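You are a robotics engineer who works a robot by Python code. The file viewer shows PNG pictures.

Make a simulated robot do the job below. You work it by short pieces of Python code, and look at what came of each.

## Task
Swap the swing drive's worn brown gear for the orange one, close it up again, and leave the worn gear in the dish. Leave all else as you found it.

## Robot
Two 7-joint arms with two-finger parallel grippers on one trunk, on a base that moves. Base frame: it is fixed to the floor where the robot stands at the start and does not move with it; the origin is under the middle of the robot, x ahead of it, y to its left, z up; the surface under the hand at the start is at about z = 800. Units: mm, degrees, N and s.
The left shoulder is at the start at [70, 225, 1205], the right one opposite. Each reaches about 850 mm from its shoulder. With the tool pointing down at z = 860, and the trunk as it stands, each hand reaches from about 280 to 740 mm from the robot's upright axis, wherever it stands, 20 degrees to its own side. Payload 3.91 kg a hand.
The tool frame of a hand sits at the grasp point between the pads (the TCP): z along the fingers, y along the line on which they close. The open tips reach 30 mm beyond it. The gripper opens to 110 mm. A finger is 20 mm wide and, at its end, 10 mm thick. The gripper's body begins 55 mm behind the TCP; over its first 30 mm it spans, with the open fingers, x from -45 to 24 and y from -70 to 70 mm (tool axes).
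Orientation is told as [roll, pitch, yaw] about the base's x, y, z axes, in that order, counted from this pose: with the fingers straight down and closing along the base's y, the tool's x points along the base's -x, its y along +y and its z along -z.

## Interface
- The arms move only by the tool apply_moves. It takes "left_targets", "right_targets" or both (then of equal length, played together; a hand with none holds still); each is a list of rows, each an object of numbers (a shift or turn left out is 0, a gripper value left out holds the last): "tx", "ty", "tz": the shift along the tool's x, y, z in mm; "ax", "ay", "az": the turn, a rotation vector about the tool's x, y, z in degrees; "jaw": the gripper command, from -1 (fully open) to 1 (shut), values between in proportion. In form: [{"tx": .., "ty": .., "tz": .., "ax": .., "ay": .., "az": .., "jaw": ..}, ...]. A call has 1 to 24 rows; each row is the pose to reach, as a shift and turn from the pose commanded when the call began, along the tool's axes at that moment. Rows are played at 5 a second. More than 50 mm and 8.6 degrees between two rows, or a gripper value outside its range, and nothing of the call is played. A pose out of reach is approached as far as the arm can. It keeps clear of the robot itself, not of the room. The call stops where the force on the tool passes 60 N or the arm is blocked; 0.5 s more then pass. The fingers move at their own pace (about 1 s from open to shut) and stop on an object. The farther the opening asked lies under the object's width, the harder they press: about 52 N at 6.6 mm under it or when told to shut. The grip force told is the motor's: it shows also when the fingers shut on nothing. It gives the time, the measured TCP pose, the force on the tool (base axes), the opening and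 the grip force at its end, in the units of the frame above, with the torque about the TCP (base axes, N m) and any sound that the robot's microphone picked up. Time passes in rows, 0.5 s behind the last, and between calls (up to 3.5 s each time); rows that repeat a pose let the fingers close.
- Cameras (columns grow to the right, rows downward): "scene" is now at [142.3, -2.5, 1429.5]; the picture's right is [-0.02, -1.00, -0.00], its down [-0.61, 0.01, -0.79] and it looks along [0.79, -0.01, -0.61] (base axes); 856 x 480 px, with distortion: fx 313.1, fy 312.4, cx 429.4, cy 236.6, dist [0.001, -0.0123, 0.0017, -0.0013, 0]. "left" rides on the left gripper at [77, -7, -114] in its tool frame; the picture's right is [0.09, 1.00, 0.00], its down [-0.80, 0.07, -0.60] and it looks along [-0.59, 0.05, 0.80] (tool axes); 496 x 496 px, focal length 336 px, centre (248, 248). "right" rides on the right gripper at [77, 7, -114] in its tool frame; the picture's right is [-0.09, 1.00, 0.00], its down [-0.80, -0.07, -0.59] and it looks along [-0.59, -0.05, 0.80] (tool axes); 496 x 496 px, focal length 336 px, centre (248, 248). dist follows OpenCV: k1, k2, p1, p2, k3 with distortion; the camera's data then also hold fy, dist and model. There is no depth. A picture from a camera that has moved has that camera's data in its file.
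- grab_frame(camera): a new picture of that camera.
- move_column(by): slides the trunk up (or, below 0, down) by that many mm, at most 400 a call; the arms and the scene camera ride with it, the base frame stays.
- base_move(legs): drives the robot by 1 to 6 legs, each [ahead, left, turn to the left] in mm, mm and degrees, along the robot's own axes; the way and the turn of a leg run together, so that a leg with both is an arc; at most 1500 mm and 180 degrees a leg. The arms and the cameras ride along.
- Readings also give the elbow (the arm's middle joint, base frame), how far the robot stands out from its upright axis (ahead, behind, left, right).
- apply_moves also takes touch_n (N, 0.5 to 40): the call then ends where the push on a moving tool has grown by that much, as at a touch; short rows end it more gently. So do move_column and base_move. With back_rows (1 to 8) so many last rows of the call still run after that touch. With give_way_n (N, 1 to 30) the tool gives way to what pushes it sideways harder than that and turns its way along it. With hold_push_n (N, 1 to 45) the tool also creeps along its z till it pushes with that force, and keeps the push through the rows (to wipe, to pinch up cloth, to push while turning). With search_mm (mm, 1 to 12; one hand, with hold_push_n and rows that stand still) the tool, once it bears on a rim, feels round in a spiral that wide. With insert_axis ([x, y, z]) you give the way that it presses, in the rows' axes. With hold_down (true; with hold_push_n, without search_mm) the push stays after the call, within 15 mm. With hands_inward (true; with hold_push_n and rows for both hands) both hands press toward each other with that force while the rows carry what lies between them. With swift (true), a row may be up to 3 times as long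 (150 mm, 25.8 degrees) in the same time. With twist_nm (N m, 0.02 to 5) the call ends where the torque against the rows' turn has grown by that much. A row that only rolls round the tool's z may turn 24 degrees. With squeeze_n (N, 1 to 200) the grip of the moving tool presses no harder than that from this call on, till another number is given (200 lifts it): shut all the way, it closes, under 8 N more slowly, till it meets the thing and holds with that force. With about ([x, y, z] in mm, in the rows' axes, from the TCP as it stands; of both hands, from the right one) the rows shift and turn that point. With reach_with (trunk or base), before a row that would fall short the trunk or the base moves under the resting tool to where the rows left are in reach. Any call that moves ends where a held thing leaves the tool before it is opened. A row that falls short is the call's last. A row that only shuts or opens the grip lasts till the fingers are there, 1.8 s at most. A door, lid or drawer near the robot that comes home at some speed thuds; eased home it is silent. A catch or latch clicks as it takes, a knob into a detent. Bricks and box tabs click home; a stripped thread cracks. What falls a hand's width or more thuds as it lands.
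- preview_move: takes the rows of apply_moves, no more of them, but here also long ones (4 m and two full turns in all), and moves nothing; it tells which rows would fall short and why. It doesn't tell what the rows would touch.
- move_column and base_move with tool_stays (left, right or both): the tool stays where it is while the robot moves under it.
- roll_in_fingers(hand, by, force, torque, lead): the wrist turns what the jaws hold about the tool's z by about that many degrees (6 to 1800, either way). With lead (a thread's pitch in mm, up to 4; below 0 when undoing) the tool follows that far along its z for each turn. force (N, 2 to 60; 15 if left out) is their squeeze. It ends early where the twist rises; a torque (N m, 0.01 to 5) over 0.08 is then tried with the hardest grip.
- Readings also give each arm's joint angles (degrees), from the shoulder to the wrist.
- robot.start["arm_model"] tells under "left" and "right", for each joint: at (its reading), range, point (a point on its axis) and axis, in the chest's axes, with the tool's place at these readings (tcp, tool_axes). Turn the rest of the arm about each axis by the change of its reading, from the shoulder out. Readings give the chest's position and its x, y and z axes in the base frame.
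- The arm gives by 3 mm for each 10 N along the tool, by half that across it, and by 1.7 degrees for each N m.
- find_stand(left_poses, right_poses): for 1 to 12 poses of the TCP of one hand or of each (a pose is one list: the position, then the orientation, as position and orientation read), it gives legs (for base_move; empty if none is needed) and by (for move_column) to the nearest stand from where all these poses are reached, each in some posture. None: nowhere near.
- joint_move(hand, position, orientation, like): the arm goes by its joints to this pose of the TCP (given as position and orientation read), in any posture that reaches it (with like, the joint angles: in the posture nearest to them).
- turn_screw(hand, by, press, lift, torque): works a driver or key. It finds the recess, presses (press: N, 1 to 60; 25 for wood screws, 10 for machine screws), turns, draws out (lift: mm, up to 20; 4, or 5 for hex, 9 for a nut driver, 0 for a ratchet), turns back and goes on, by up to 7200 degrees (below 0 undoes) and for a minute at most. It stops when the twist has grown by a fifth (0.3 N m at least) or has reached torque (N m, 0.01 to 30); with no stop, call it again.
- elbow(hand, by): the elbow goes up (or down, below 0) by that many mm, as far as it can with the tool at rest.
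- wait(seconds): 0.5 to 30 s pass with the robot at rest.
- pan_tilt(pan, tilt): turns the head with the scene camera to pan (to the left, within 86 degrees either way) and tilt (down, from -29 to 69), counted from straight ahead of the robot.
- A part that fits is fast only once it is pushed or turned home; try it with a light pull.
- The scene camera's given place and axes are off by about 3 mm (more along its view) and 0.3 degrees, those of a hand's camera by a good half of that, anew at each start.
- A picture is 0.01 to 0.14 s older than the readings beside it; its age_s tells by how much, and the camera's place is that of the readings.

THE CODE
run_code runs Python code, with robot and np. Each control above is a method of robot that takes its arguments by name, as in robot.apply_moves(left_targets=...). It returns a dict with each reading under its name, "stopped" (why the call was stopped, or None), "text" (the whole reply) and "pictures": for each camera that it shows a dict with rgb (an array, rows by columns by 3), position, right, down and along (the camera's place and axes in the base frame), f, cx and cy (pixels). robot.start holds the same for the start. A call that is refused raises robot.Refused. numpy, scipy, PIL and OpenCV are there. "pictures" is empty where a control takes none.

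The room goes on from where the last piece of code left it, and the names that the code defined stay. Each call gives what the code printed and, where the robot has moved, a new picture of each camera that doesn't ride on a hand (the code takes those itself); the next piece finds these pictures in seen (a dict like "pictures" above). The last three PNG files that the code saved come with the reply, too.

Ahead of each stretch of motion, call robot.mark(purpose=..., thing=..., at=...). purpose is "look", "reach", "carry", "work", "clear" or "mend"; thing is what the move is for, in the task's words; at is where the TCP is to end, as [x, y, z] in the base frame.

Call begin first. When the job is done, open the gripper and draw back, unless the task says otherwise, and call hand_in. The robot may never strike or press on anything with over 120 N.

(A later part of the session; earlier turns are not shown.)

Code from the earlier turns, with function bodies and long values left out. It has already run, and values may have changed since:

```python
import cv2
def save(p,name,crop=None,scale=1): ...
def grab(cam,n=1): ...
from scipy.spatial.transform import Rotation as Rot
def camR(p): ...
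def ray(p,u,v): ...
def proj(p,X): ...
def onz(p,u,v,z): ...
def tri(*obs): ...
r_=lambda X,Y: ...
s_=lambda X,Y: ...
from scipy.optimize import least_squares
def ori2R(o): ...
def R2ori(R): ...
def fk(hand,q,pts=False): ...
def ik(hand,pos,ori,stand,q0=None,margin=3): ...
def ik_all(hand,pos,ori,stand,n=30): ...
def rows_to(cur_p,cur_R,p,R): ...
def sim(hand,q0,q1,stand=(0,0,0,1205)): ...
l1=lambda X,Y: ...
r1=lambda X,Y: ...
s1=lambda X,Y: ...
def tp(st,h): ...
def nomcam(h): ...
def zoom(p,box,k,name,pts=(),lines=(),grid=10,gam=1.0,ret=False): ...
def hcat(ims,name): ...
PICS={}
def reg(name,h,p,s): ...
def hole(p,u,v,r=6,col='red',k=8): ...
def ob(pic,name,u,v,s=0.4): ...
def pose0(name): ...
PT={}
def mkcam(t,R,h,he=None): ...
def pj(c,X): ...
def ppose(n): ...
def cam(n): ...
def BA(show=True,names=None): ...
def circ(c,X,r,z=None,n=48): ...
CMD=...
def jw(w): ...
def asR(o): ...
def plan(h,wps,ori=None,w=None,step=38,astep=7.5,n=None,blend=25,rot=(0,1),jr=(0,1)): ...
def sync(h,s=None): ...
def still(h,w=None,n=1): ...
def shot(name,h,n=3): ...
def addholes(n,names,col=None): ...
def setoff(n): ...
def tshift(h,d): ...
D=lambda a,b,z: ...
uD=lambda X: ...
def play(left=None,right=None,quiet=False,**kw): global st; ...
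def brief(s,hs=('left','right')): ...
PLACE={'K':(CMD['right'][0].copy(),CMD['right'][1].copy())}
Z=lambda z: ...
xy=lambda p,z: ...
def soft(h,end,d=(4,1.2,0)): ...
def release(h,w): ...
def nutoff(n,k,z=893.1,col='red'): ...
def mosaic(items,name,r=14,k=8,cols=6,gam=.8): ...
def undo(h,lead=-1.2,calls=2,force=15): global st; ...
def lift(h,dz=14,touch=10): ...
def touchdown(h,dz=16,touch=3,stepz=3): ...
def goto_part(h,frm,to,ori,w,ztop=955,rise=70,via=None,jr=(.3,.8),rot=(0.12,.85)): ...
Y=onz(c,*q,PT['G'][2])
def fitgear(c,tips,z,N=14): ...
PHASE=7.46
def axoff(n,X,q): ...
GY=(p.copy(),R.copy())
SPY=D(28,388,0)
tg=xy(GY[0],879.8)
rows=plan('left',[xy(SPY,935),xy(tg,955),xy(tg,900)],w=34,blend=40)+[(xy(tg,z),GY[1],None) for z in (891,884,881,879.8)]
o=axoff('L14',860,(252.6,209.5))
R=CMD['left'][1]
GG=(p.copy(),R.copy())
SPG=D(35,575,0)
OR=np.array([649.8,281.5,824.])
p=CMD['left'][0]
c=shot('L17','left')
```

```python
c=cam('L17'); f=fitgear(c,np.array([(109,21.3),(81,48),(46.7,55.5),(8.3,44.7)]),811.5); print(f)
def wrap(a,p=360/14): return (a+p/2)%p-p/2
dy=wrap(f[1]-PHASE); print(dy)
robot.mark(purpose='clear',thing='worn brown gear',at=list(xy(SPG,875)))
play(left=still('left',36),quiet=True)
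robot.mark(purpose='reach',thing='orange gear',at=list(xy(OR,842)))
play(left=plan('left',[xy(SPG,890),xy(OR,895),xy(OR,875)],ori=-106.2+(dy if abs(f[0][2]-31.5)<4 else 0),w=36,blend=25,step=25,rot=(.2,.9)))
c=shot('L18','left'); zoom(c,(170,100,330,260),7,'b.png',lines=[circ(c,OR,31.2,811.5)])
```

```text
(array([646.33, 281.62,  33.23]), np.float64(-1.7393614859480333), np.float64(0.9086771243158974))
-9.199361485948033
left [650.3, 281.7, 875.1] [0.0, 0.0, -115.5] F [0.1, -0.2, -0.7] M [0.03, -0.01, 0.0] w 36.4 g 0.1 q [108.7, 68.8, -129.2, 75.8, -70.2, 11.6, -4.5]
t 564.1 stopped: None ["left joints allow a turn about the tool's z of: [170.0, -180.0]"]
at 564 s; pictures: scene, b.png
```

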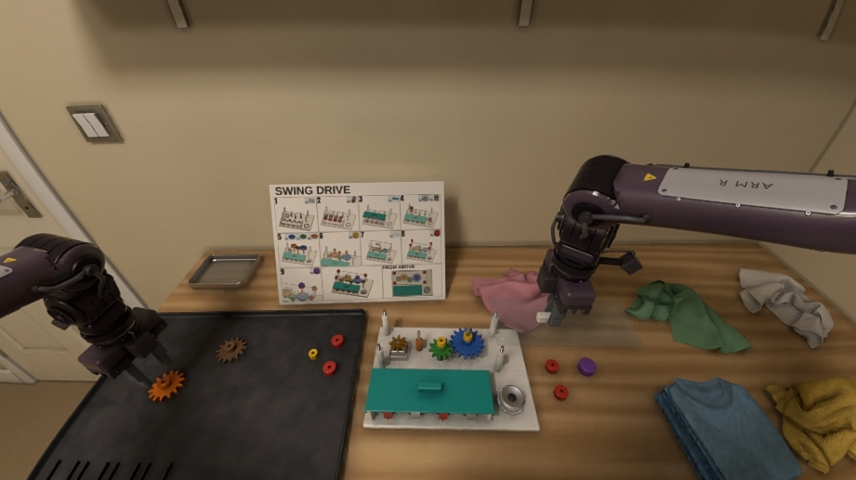

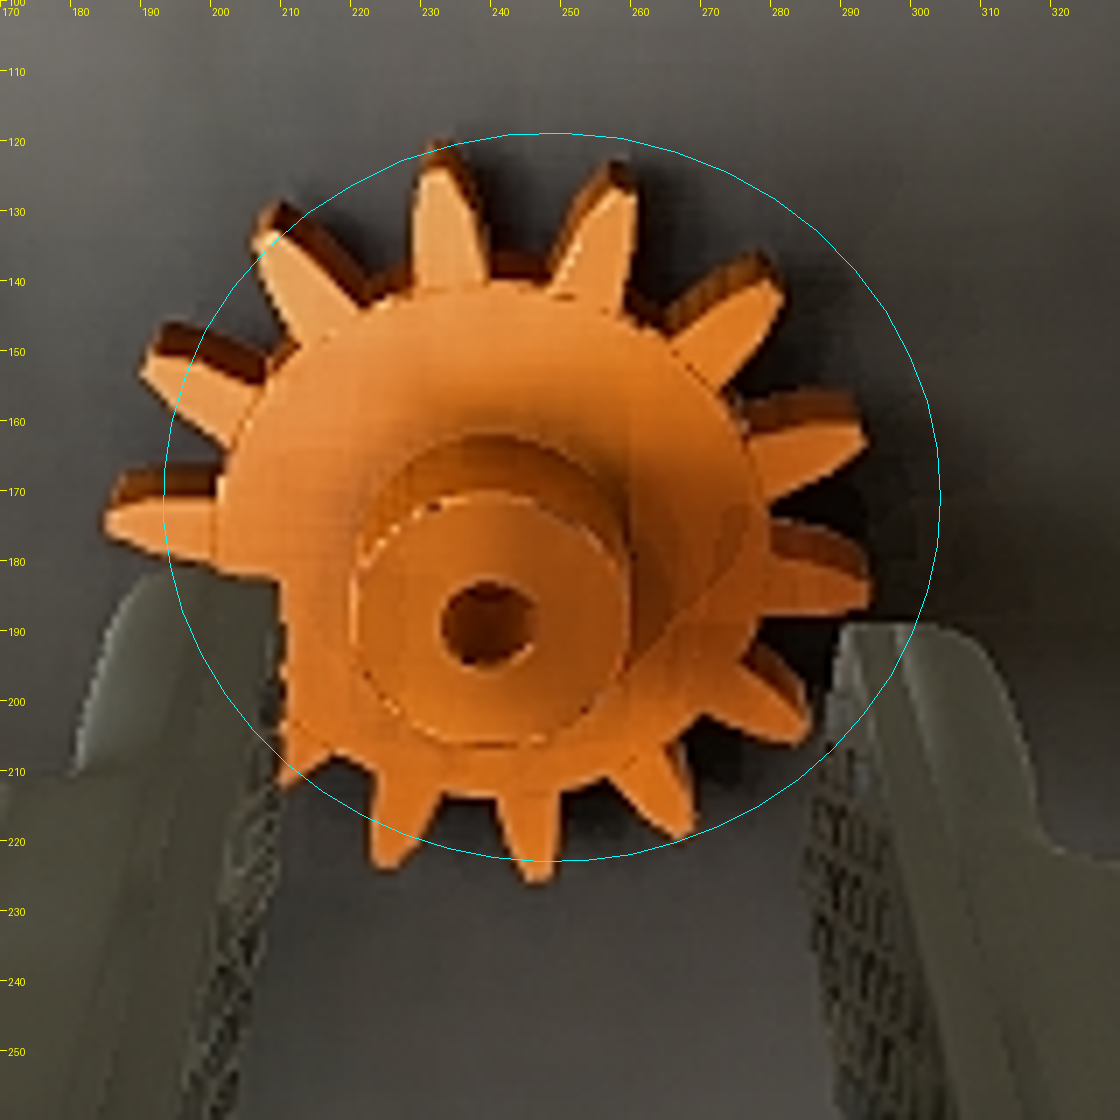

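```python
c=cam('L18')
tips=np.array([(232.3,123.7),(259.5,127.3),(281.3,141.3),(293.6,162.3),(294.2,184.8),(284.5,205.2),(267.5,219.3),(246.7,226),(225,224),(184.6,174.3),(190.3,152.3),(207.3,133.7)])
for z in (809,811,813): print(z,fitgear(c,tips,z))
q,rr=hole(c,239.7,189.3,10,'orange'); print(q,rr,[onz(c,*q,z) for z in (821,823,825)])
f=fitgear(c,tips,811); t,R=ppose('L18'); yaw_true=R2ori(R)[2]
t9,R9=ppose('L9'); print('tool phase old',wrap(PHASE-R2ori(ppose('L15')[1])[2]),'new',wrap(f[1]-yaw_true))
# phase straight from the pictures, in tool axes
ct=mkcam(np.zeros(3),np.eye(3),'left')
def toolphase(tips,z):
    x,ph,m=fitgear(ct,np.array(tips),z); return x,ph
old=[(241.2,141.7),(272.3,144.7),(298.3,161.5),(311.3,186.3),(311,211),(254.8,254.8),(230,252.5),(184.2,196.8),(190.8,172.7),(210.7,151)]
print('old',toolphase(old,31.8),'new',toolphase(tips,t[2]-811))
```

```text
809 (array([643.87, 280.1 ,  31.61]), np.float64(-0.9019055649754228), np.float64(0.9932849854246261))
811 (array([644.25, 280.94,  31.25]), np.float64(-0.9019055649875485), np.float64(0.9932849854239326))
813 (array([644.63, 281.79,  30.9 ]), np.float64(-0.9019055649436389), np.float64(0.9932849854270128))
(np.float64(239.90531063648532), np.float64(189.08318881586953)) 6.392808868628543 [array([644.08, 280.05, 821.  ]), array([644.49, 280.95, 823.  ]), array([644.89, 281.86, 825.  ])]
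tool phase old 11.09080017866481 new 11.692216812934095
old (array([-1.25, -0.09, 31.13]), np.float64(-11.002820245077487)) new (array([-3.87, -4.77, 31.25]), np.float64(-11.688897364628872))
at 564 s; pictures: none, as the robot has not moved
```

```python
p=tshift('left',[-2.9,-4.7,t[2]-842.8]); print(p)
rows=plan('left',[xy(p,862),p+Z(2)],ori=R2ori(CMD['left'][1])[2]+0.6,w=30,step=12,blend=6); rows+=[(p,rows[-1][1],None)]
play(left=rows)
c=shot('L19','left'); u,v=pj(c,[644.5,281,823]); q,rr=hole(c,u,v,12,'orange'); q,rr=hole(c,*q,12,'orange'); o=axoff('L19',823,q); print(rr)
zoom(c,(170,120,330,280),7,'b.png',pts=[q])
```

```text
[644.31 280.9  842.21]
left [646.1, 281.0, 842.2] [0.0, -0.4, -114.9] F [0.2, 0.4, 0.7] M [0.02, 0.02, -0.02] w 29.7 g 0.1 q [103.5, 68.5, -129.0, 75.4, -65.1, 11.4, -2.9]
t 566.0 stopped: None ["left joints allow a turn about the tool's z of: [170.0, -180.0]"]
L19 pix [250.26 217.98] world [645.18 279.72 823.  ] tool [-1.45  0.81 19.36]
6.896914789715052
at 566 s; pictures: scene, b.png
```

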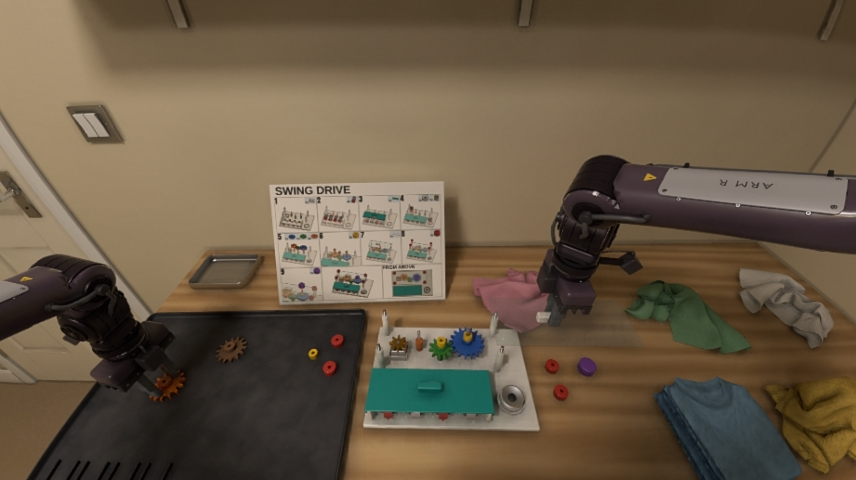

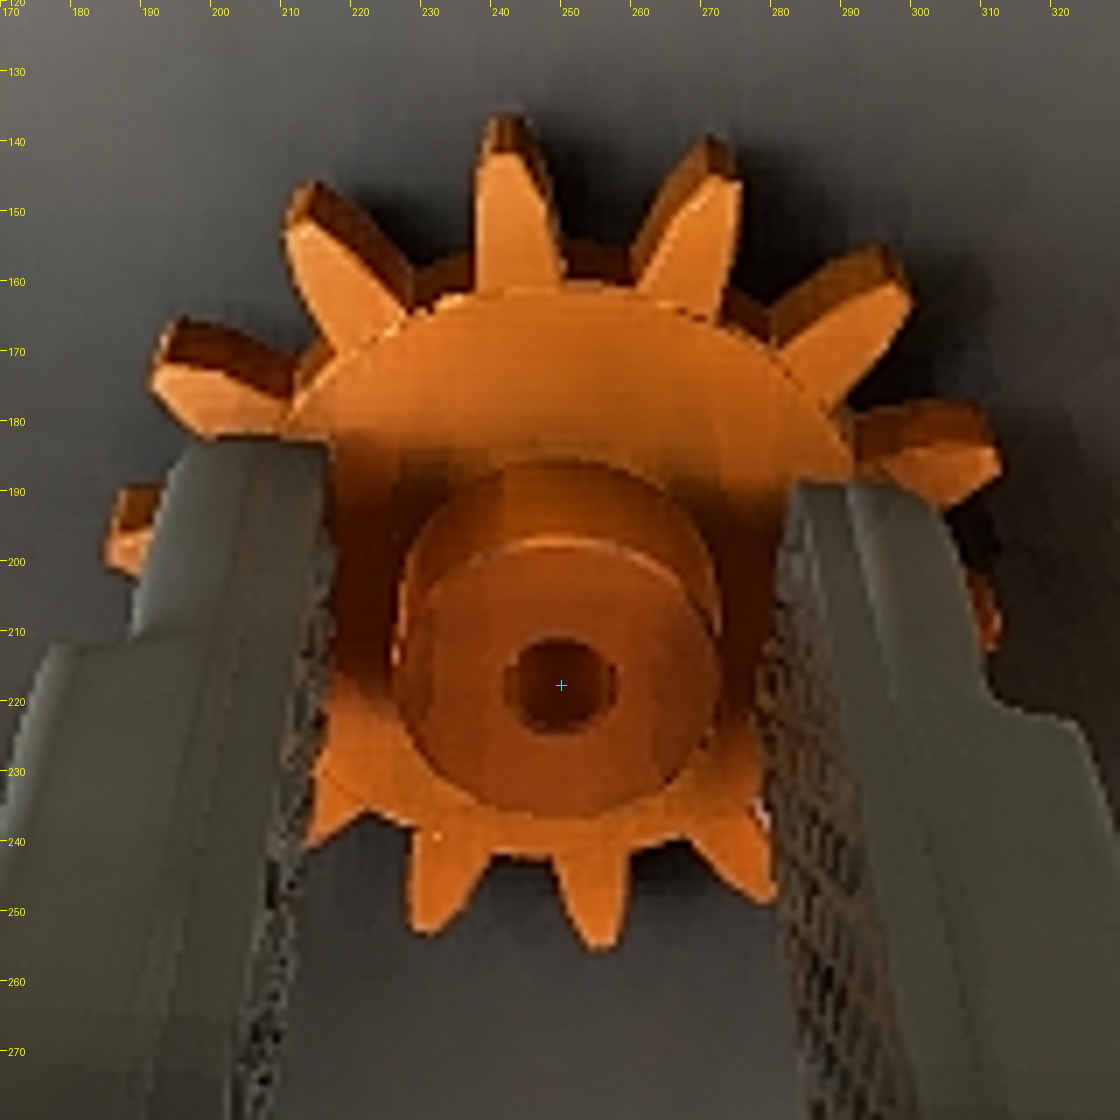

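```python
play(left=still('left',0),squeeze_n=35)
robot.mark(purpose='carry',thing='orange gear',at=list(GG[0]))
p=CMD['left'][0]; tg=GG[0]+Z(38)
rows=plan('left',[xy(p,900),xy(.4*p+.6*tg,968),xy(tg,965),tg+Z(5)],ori=GG[1],blend=45,step=42,rot=(.1,.8))+[(tg+Z(1.5),GG[1],None),(tg,GG[1],None)]
play(left=rows)
c=shot('L20','left')
hcat([zoom(cam(n),(170,70,330,280),5,None,ret=True) for n in ('L16','L20')],'b.png')
def match(a,b,box,m=14):
    """shift of the patch of picture a in picture b"""
    g=lambda n:cv2.GaussianBlur(cv2.cvtColor(PICS[n][1]['rgb'],cv2.COLOR_RGB2GRAY).astype(np.float32),(0,0),.8)
    A,B=g(a),cv2.copyMakeBorder(g(b),m,m,m,m,cv2.BORDER_REPLICATE); x0,y0,x1,y1=box
    r=cv2.matchTemplate(B[y0:y1+2*m,x0:x1+2*m],A[y0:y1,x0:x1],cv2.TM_CCOEFF_NORMED); j,i=np.unravel_index(r.argmax(),r.shape)
    sub=lambda l,c,r_:0.5*(l-r_)/(l-2*c+r_)
    dx=sub(*r[j,i-1:i+2]) if 0<i<2*m else 0; dy=sub(*r[j-1:j+2,i]) if 0<j<2*m else 0
    return np.array([i+dx-m,j+dy-m]),r.max()
def dpose(a,b,boxes):
    """tool shift (dx, dy, dz, turn about z) that brings the view of b back to that of a; boxes: (box, world z)"""
    h=PICS[a][0]; t,R=ppose(a); ca=cam(a); X=[];U=[]
    for box,z in boxes:
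        s,sc=match(a,b,box); u=np.array([(box[0]+box[2])/2,(box[1]+box[3])/2]); print(box,s,round(float(sc),3))
        X.append(onz(ca,*u,z)); U.append(u+s)
    X=np.array(X);U=np.array(U)
    def f(x):
        cb=mkcam(t+R@x[:3],R@Rot.from_rotvec(np.radians(x[3:])).as_matrix(),h); return np.r_[((pj(cb,X)-U)/.25).ravel(),x/[5,5,1.5,.15,.15,1]]
    r=least_squares(f,np.zeros(6)); print('b stands off a by (tool axes)',r.x,'res',np.abs(r.fun[:-6]).max()*.25); return r.x
zoom(cam('L16'),(0,0,496,300),3,'a.png',grid=50)
```

```text
left [645.1, 280.1, 842.4] [-0.2, -0.1, -114.9] F [1.0, 0.8, 1.1] M [-0.05, -0.01, 0.0] w 20.5 g 30.4 q [103.5, 68.3, -129.0, 75.4, -65.3, 11.2, -2.9]
t 567.0 stopped: None ["left joints allow a turn about the tool's z of: [170.0, -180.0]"]
left [594.2, -227.4, 920.7] [0.1, 0.0, -106.3] F [0.4, 0.2, 0.6] M [-0.01, 0.01, -0.01] w 20.5 g 31.1 q [105.7, 5.5, -118.2, 75.3, -67.7, 21.3, 68.1]
t 571.6 stopped: None ["left joints allow a turn about the tool's z of: [260.0, -110.0]"]
at 572 s; pictures: scene, b.png, a.png
```

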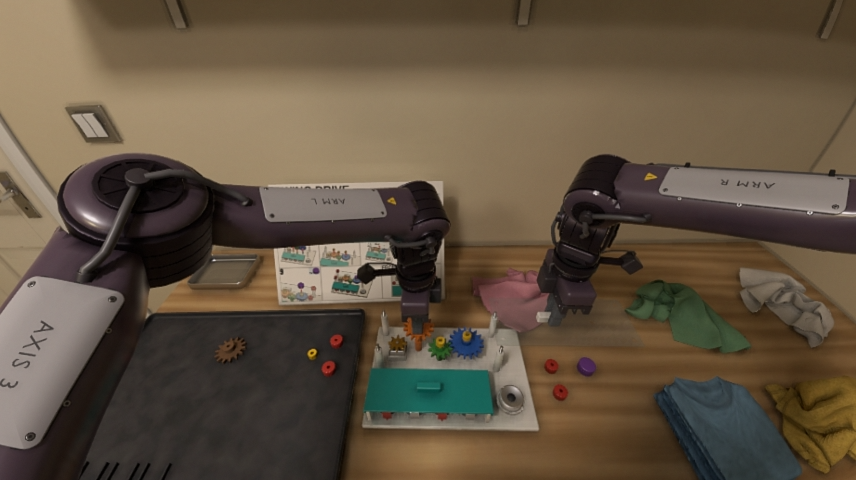

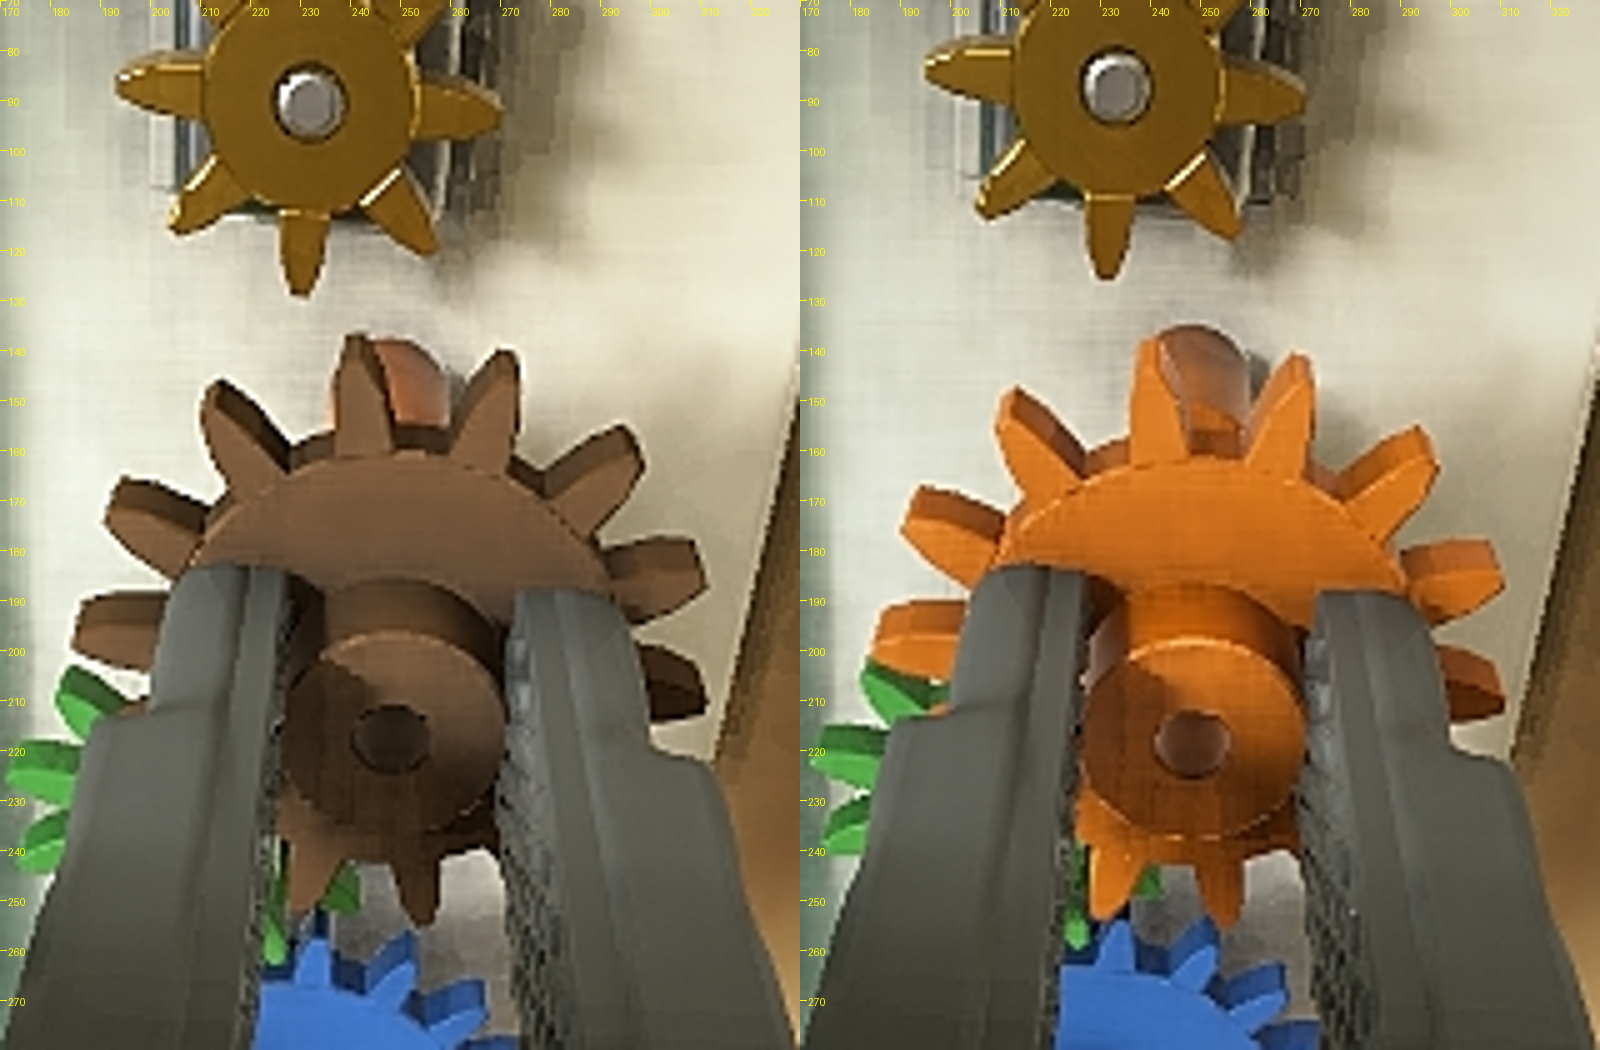

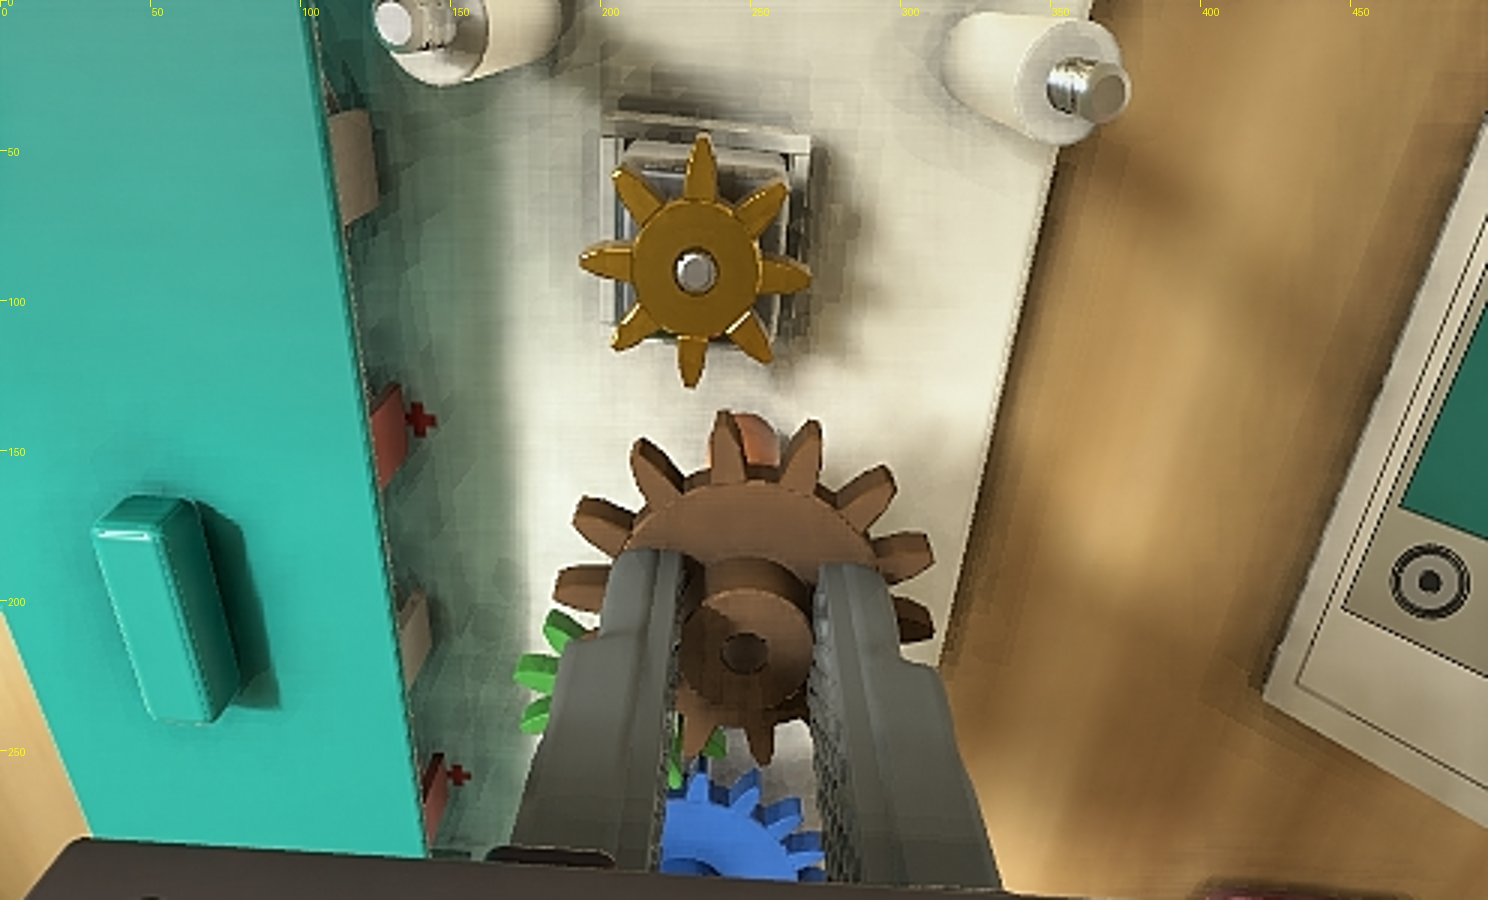

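```python
BX=[((215,74,248,107),848.4),((358,20,378,40),893.7),((122,0,142,18),893.7),((28,160,75,185),866),((130,128,150,150),812),((222,255,272,285),848),((460,178,492,208),830)]
x=dpose('L16','L20',BX)
ob('L9','Y',250.76,185.03); ob('L10','Y',247.3,215.6); ob('L10','P',*hole(cam('L10'),*pj(cam('L10'),PT['P']),11,'yellow')[0],.6)
for n in ('L12','L14','L15','L16','L20'):
    c=cam(n); u,v=pj(c,PT['P']); q,rr=hole(c,u,v,13,'yellow'); q,rr=hole(c,*q,13,'yellow'); print(n,np.round(q,2),rr); ob(n,'P',*q,.6)
ob('L14','Ys',252.2,223.6,.5); ob('L15','Ys',247.7,230.5,.5)
for n,k,u,v in (('L16','C',130.8,7.6),('L16','D',368.8,31.0)): 
    ob(n,k,u,v,.7); s,_=match('L16','L20',(int(u)-9,max(int(v)-9,0),int(u)+9,int(v)+9)); ob('L20',k,u+s[0],v+s[1],.7)
PT['Ys']=xy(Y,872); BA(names=['Y','Ys','P','C','D'],show=False); print(PT['Y'],PT['Ys'])
for n in ('L15','L16','L20'):
    t,R=ppose(n); print(n,t,R2ori(R),R.T@(xy(PT['Y'],872)-t))
q,rr=hole(cam('L20'),248.2,218.8,12,'orange'); print(q,onz(ct,*q,19.5),onz(ct,248,217.7,19.8))
```

```text
(215, 74, 248, 107) [ 1.2  -3.34] 0.915
(358, 20, 378, 40) [ 0.48 -3.18] 0.929
(122, 0, 142, 18) [ 3.56 -4.2 ] 0.918
(28, 160, 75, 185) [ 1.78 -3.77] 0.995
(130, 128, 150, 150) [ 1.17 -2.87] 0.993
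(222, 255, 272, 285) [ 0.4  -3.11] 0.933
(460, 178, 492, 208) [-1.83 -2.88] 0.987
b stands off a by (tool axes) [-1.02 -0.54 -2.44 -0.19  0.02 -0.17] res 0.20205344005358938
L12 [233.97  87.08] 7.649139556457185
L14 [232.98 101.51] 8.919784233378786
L15 [228.33 111.06] 8.656335058467468
L16 [231.76  90.4 ] 7.401965222789483
L20 [233.12  87.07] 7.529870415650439
[ 593.93 -225.34  876.02] [ 593.82 -225.73  872.57]
L15 [ 594.41 -224.86  880.63] [  -0.07   -0.02 -106.5 ] [-0.59 -0.32  8.63]
L16 [ 594.63 -225.12  918.77] [  -0.03   -0.11 -106.45] [-0.33 -0.58 46.77]
L20 [ 593.84 -226.13  921.51] [   0.18   -0.02 -106.21] [ 0.8  -0.3  49.51]
(np.float64(248.46229074889868), np.float64(219.71516519823788)) [-2.53  0.08 19.5 ] [-1.65 -0.21 19.8 ]
at 572 s; pictures: none, as the robot has not moved
```

```python
p=tshift('left',[1.5,0.25,0]); R=CMD['left'][1]; print(p,GG[0])
zs=list(np.arange(p[2]-3,GG[0][2]-4.1,-3))
play(left=[(xy(p,z),R,None) for z in zs],touch_n=6)
c=shot('L21','left')
hcat([zoom(cam(n),(170,70,330,280),5,None,ret=True) for n in ('L15','L21')],'b.png')
```

```text
[ 595.92 -225.72  919.  ] [ 595.26 -227.09  881.  ]
left [595.5, -224.9, 880.8] [0.0, 0.0, -106.3] F [-1.0, 0.0, 2.5] M [0.0, 0.06, 0.01] w 20.5 g 30.9 q [101.1, 4.8, -119.8, 73.1, -64.9, 18.4, 67.5]
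t 574.7 stopped: None ["left joints allow a turn about the tool's z of: [260.0, -110.0]"]
at 575 s; pictures: scene, b.png
```

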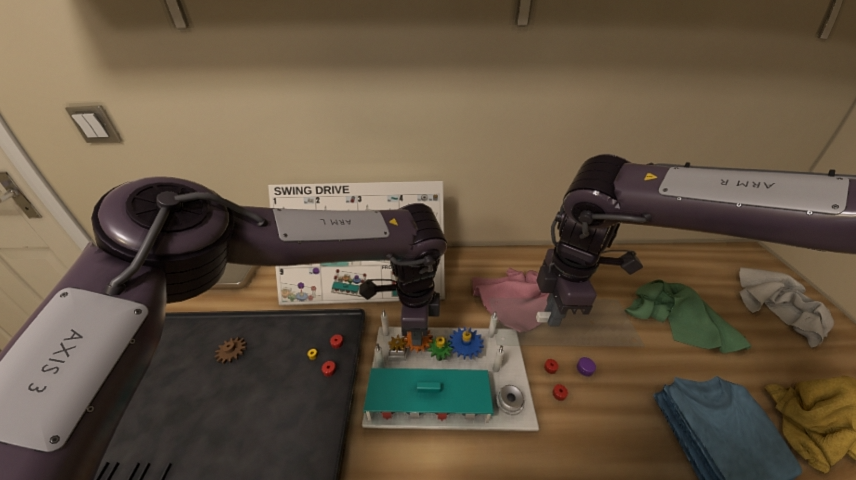

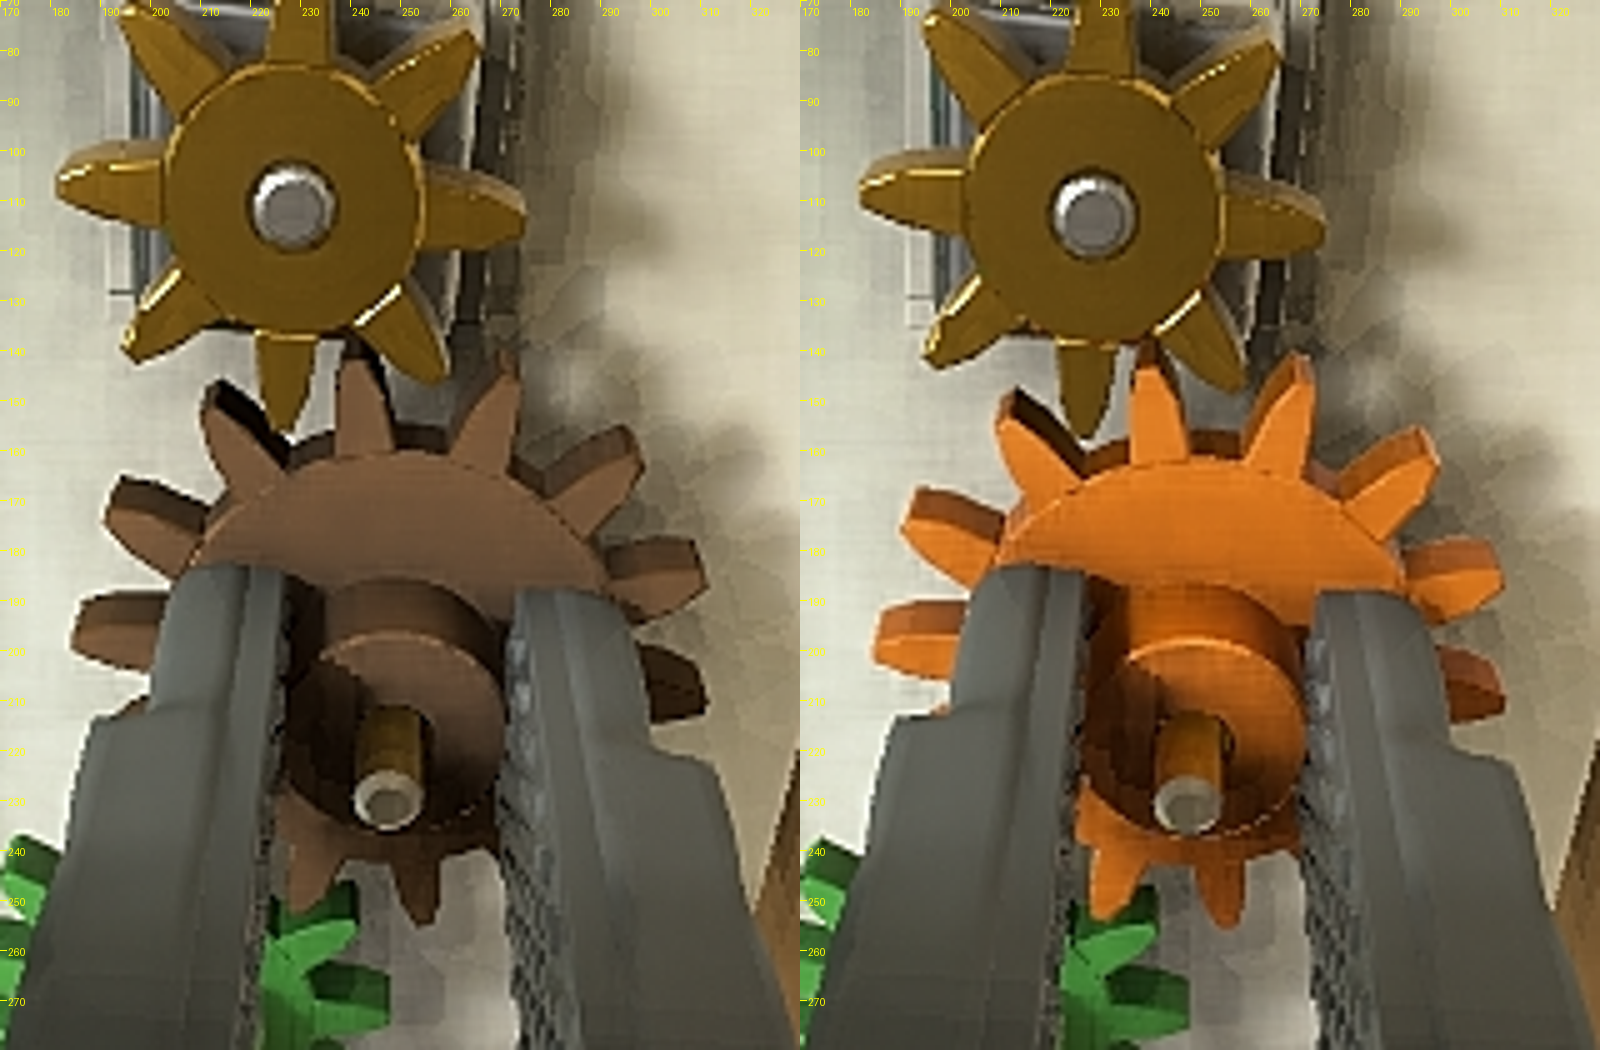

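```python
GO=(CMD['left'][0].copy(),CMD['left'][1].copy())
robot.mark(purpose='clear',thing='orange gear',at=list(xy(GO[0],930)))
play(left=still('left',32),quiet=True)
tg=PLACE['Y'][0]+Z(1.0); print(tg)
robot.mark(purpose='reach',thing='yellow collar',at=list(tg))
p=CMD['left'][0]
rows=plan('left',[xy(p,950),xy(tg,945),tg+Z(14)],w=30,blend=35)+[(tg+Z(z),PLACE['Y'][1],None) for z in (7,2.5,0)]
play(left=rows)
c=shot('L22','left'); q,rr=hole(c,248.5,213.5,12,'yellow'); q,rr=hole(c,*q,12,'yellow'); print(q,rr,hole(cam('L13'),249,213.5,12,'yellow'))
hcat([zoom(cam(n),(190,150,310,270),6,None,ret=True) for n in ('L13','L22')],'b.png')
```

```text
[640.04  -4.62 835.8 ]
left [640.5, -4.3, 836.7] [0.2, -0.1, -106.3] F [-0.6, -0.1, 0.2] M [-0.02, -0.01, -0.04] w 30.2 g 0.1 q [99.5, 38.0, -124.2, 86.1, -61.7, 9.0, 46.1]
t 579.1 stopped: None ["left joints allow a turn about the tool's z of: [230.0, -140.0]"]
(np.float64(247.1726043259286), np.float64(213.10826625595826)) 7.4364890326324025 ((np.float64(250.94950560422572), np.float64(215.81464184488533)), np.float64(8.78692447716809))
at 579 s; pictures: scene, b.png
```

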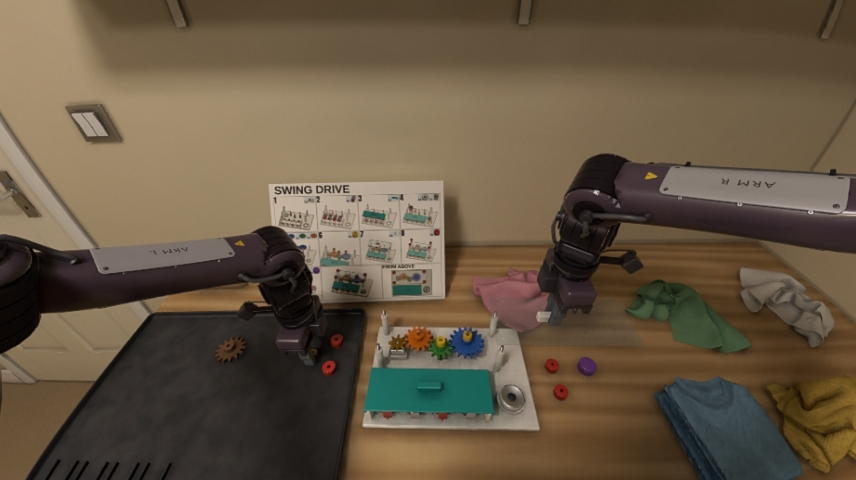

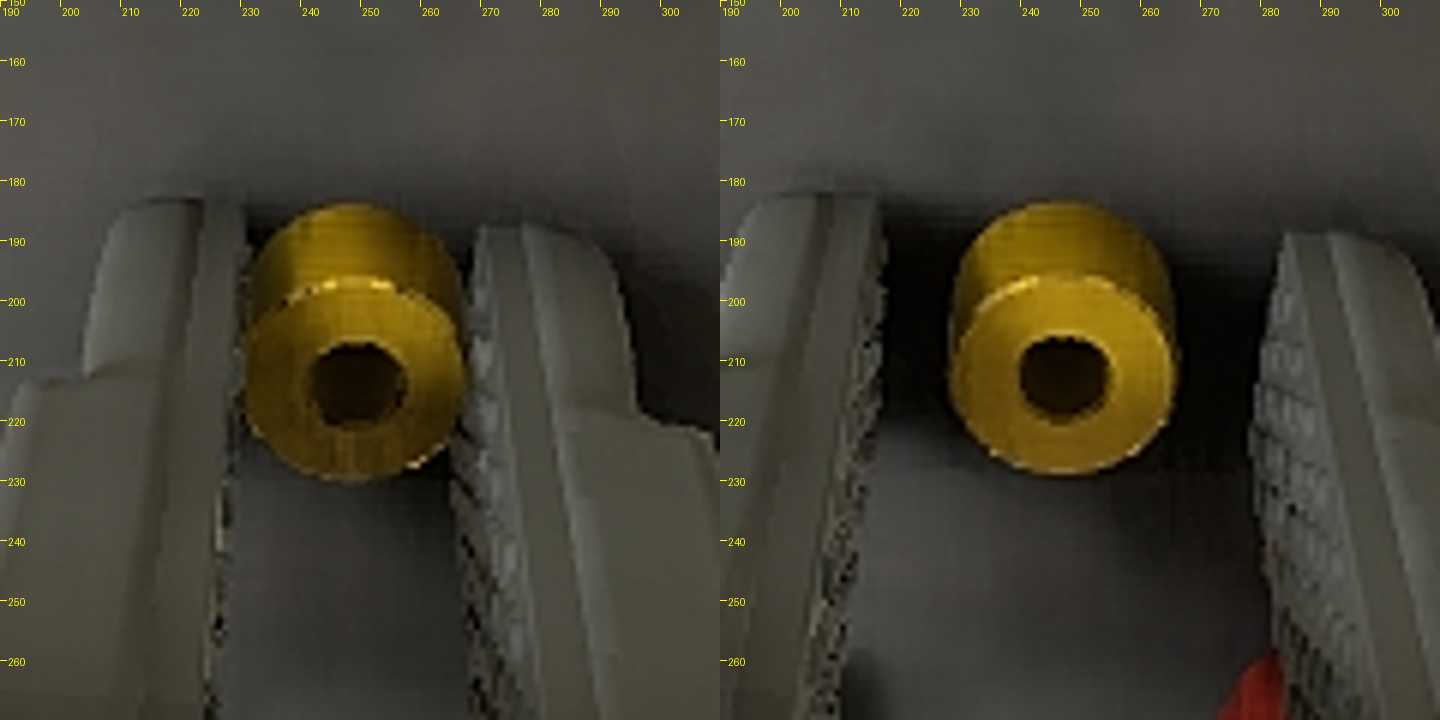

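```python
play(left=still('left',0),squeeze_n=35,quiet=True)
robot.mark(purpose='carry',thing='yellow collar',at=list(xy(GG[0],893)))
p=CMD['left'][0]; tg=xy(GG[0],GY[0][2]+17)
rows=plan('left',[xy(p,945),xy(tg,958),tg+Z(5)],ori=GY[1],blend=40,step=40)+[(tg+Z(1.5),GY[1],None),(tg,GY[1],None)]
play(left=rows)
c=shot('L23','left')
hcat([zoom(cam(n),(170,70,330,280),5,None,ret=True) for n in ('L12','L23')],'b.png')
x=dpose('L12','L23',[((217,70,250,104),848.4),((361,16,381,36),893.7),((28,160,75,185),866),((130,128,150,150),812),((460,178,492,208),830)])
u,v=pj(c,PT['P']); q,rr=hole(c,u,v,13,'yellow'); q,rr=hole(c,*q,13,'yellow'); ob('L23','P',*q,.6)
c11=cam('L11'); q,rr=hole(c11,*pj(c11,PT['P']),13,'yellow'); ob('L11','P',*q,.6)
BA(show=False)
for n in ('L11','L12','L23'):
    t,R=ppose(n); print(n,t,R2ori(R),R.T@(PT['Ys']-t))
```

```text
left [594.7, -227.9, 910.0] [0.0, -0.1, -106.3] F [-0.7, 0.7, 0.7] M [0.01, -0.02, 0.02] w 16.9 g 28.2 q [102.5, 5.8, -115.6, 73.4, -69.8, 18.6, 66.1]
t 584.4 stopped: None ["left joints allow a turn about the tool's z of: [260.0, -110.0]"]
(217, 70, 250, 104) [-3.65  2.78] 0.919
(361, 16, 381, 36) [-5.6   4.14] 0.931
(28, 160, 75, 185) [-2.45  1.33] 0.991
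(130, 128, 150, 150) [-1.96  1.08] 0.996
(460, 178, 492, 208) [-2.14  2.14] 0.988
b stands off a by (tool axes) [ 1.25  1.83  0.27  0.27 -0.12 -0.05] res 0.4440059331301711
L11 [ 592.9  -227.27  893.03] [   0.49    0.12 -106.39] [ 1.69  0.31 20.42]
L12 [ 592.18 -228.08  911.14] [   0.36    0.15 -106.4 ] [ 2.61  0.7  38.54]
L23 [ 594.61 -227.01  911.09] [   0.01   -0.17 -106.29] [ 1.11 -1.09 38.47]
at 584 s; pictures: scene, b.png
```

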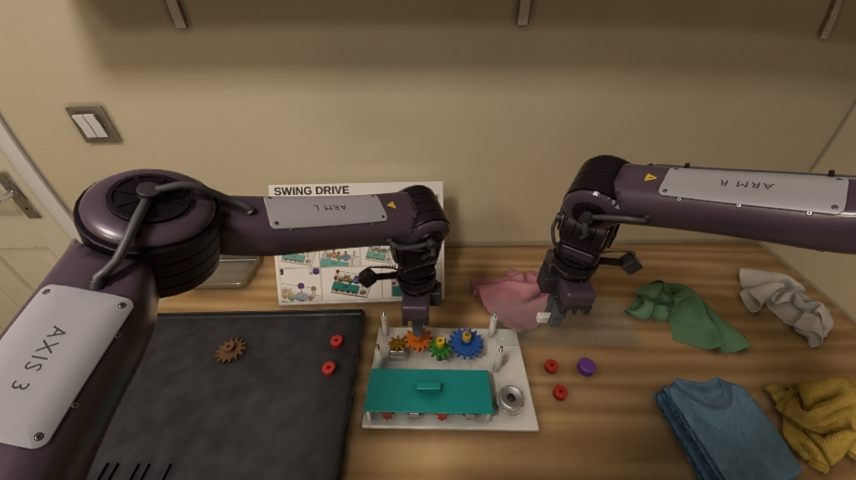

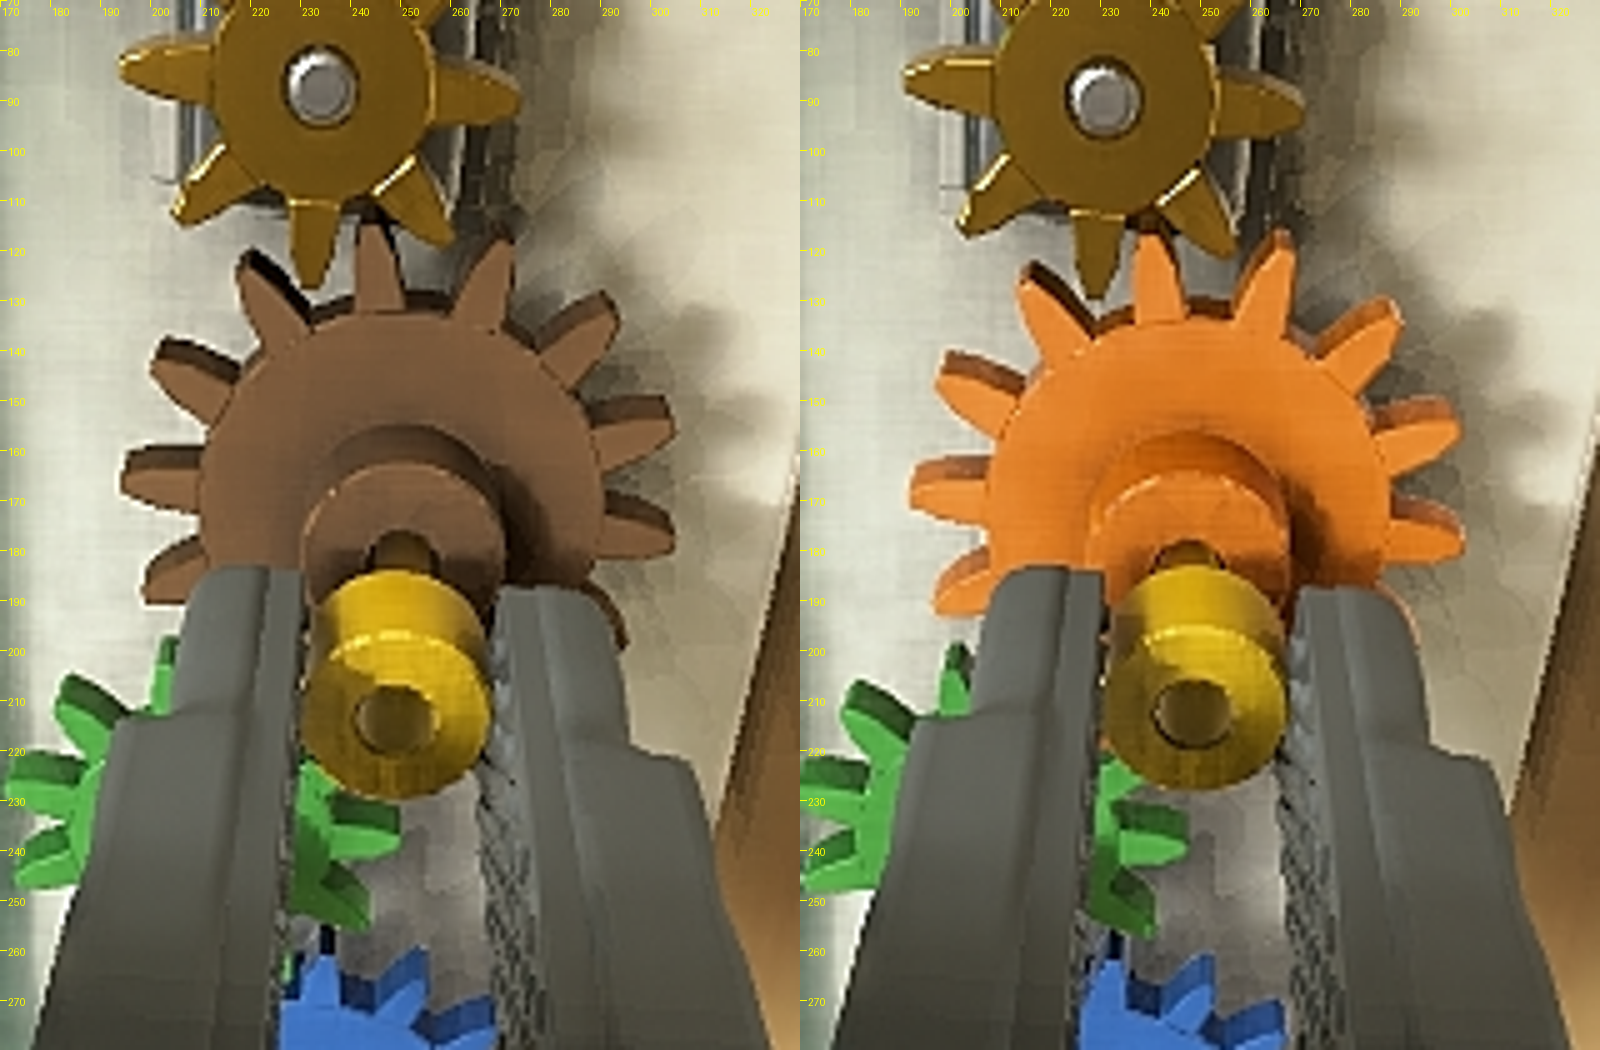

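```python
p=tshift('left',[-0.4,-1.1,0]); R=CMD['left'][1]; print(p,GY[0])
play(left=[(xy(p,z),R,None) for z in np.arange(p[2]-2.5,p[2]-22.6,-2.5)],touch_n=6)
c=shot('L24','left')
hcat([zoom(cam(n),(170,70,330,280),5,None,ret=True) for n in ('L11','L24')],'b.png')
```

```text
[ 594.09 -227.17  909.1 ] [ 593.39 -228.92  892.1 ]
left [593.1, -226.8, 895.2] [0.0, -0.1, -106.3] F [-0.2, 0.5, 2.4] M [0.02, 0.0, -0.03] w 16.9 g 28.1 q [101.5, 5.2, -117.5, 73.1, -67.4, 18.3, 66.7]
t 586.7 stopped: stopped in row 9 (left hand): the force on the tool changed by as much as was asked; the commanded pose now lies on the row's line, as far along as the tool got ["left joints allow a turn about the tool's z of: [260.0, -110.0]"]
at 587 s; pictures: scene, b.png
```

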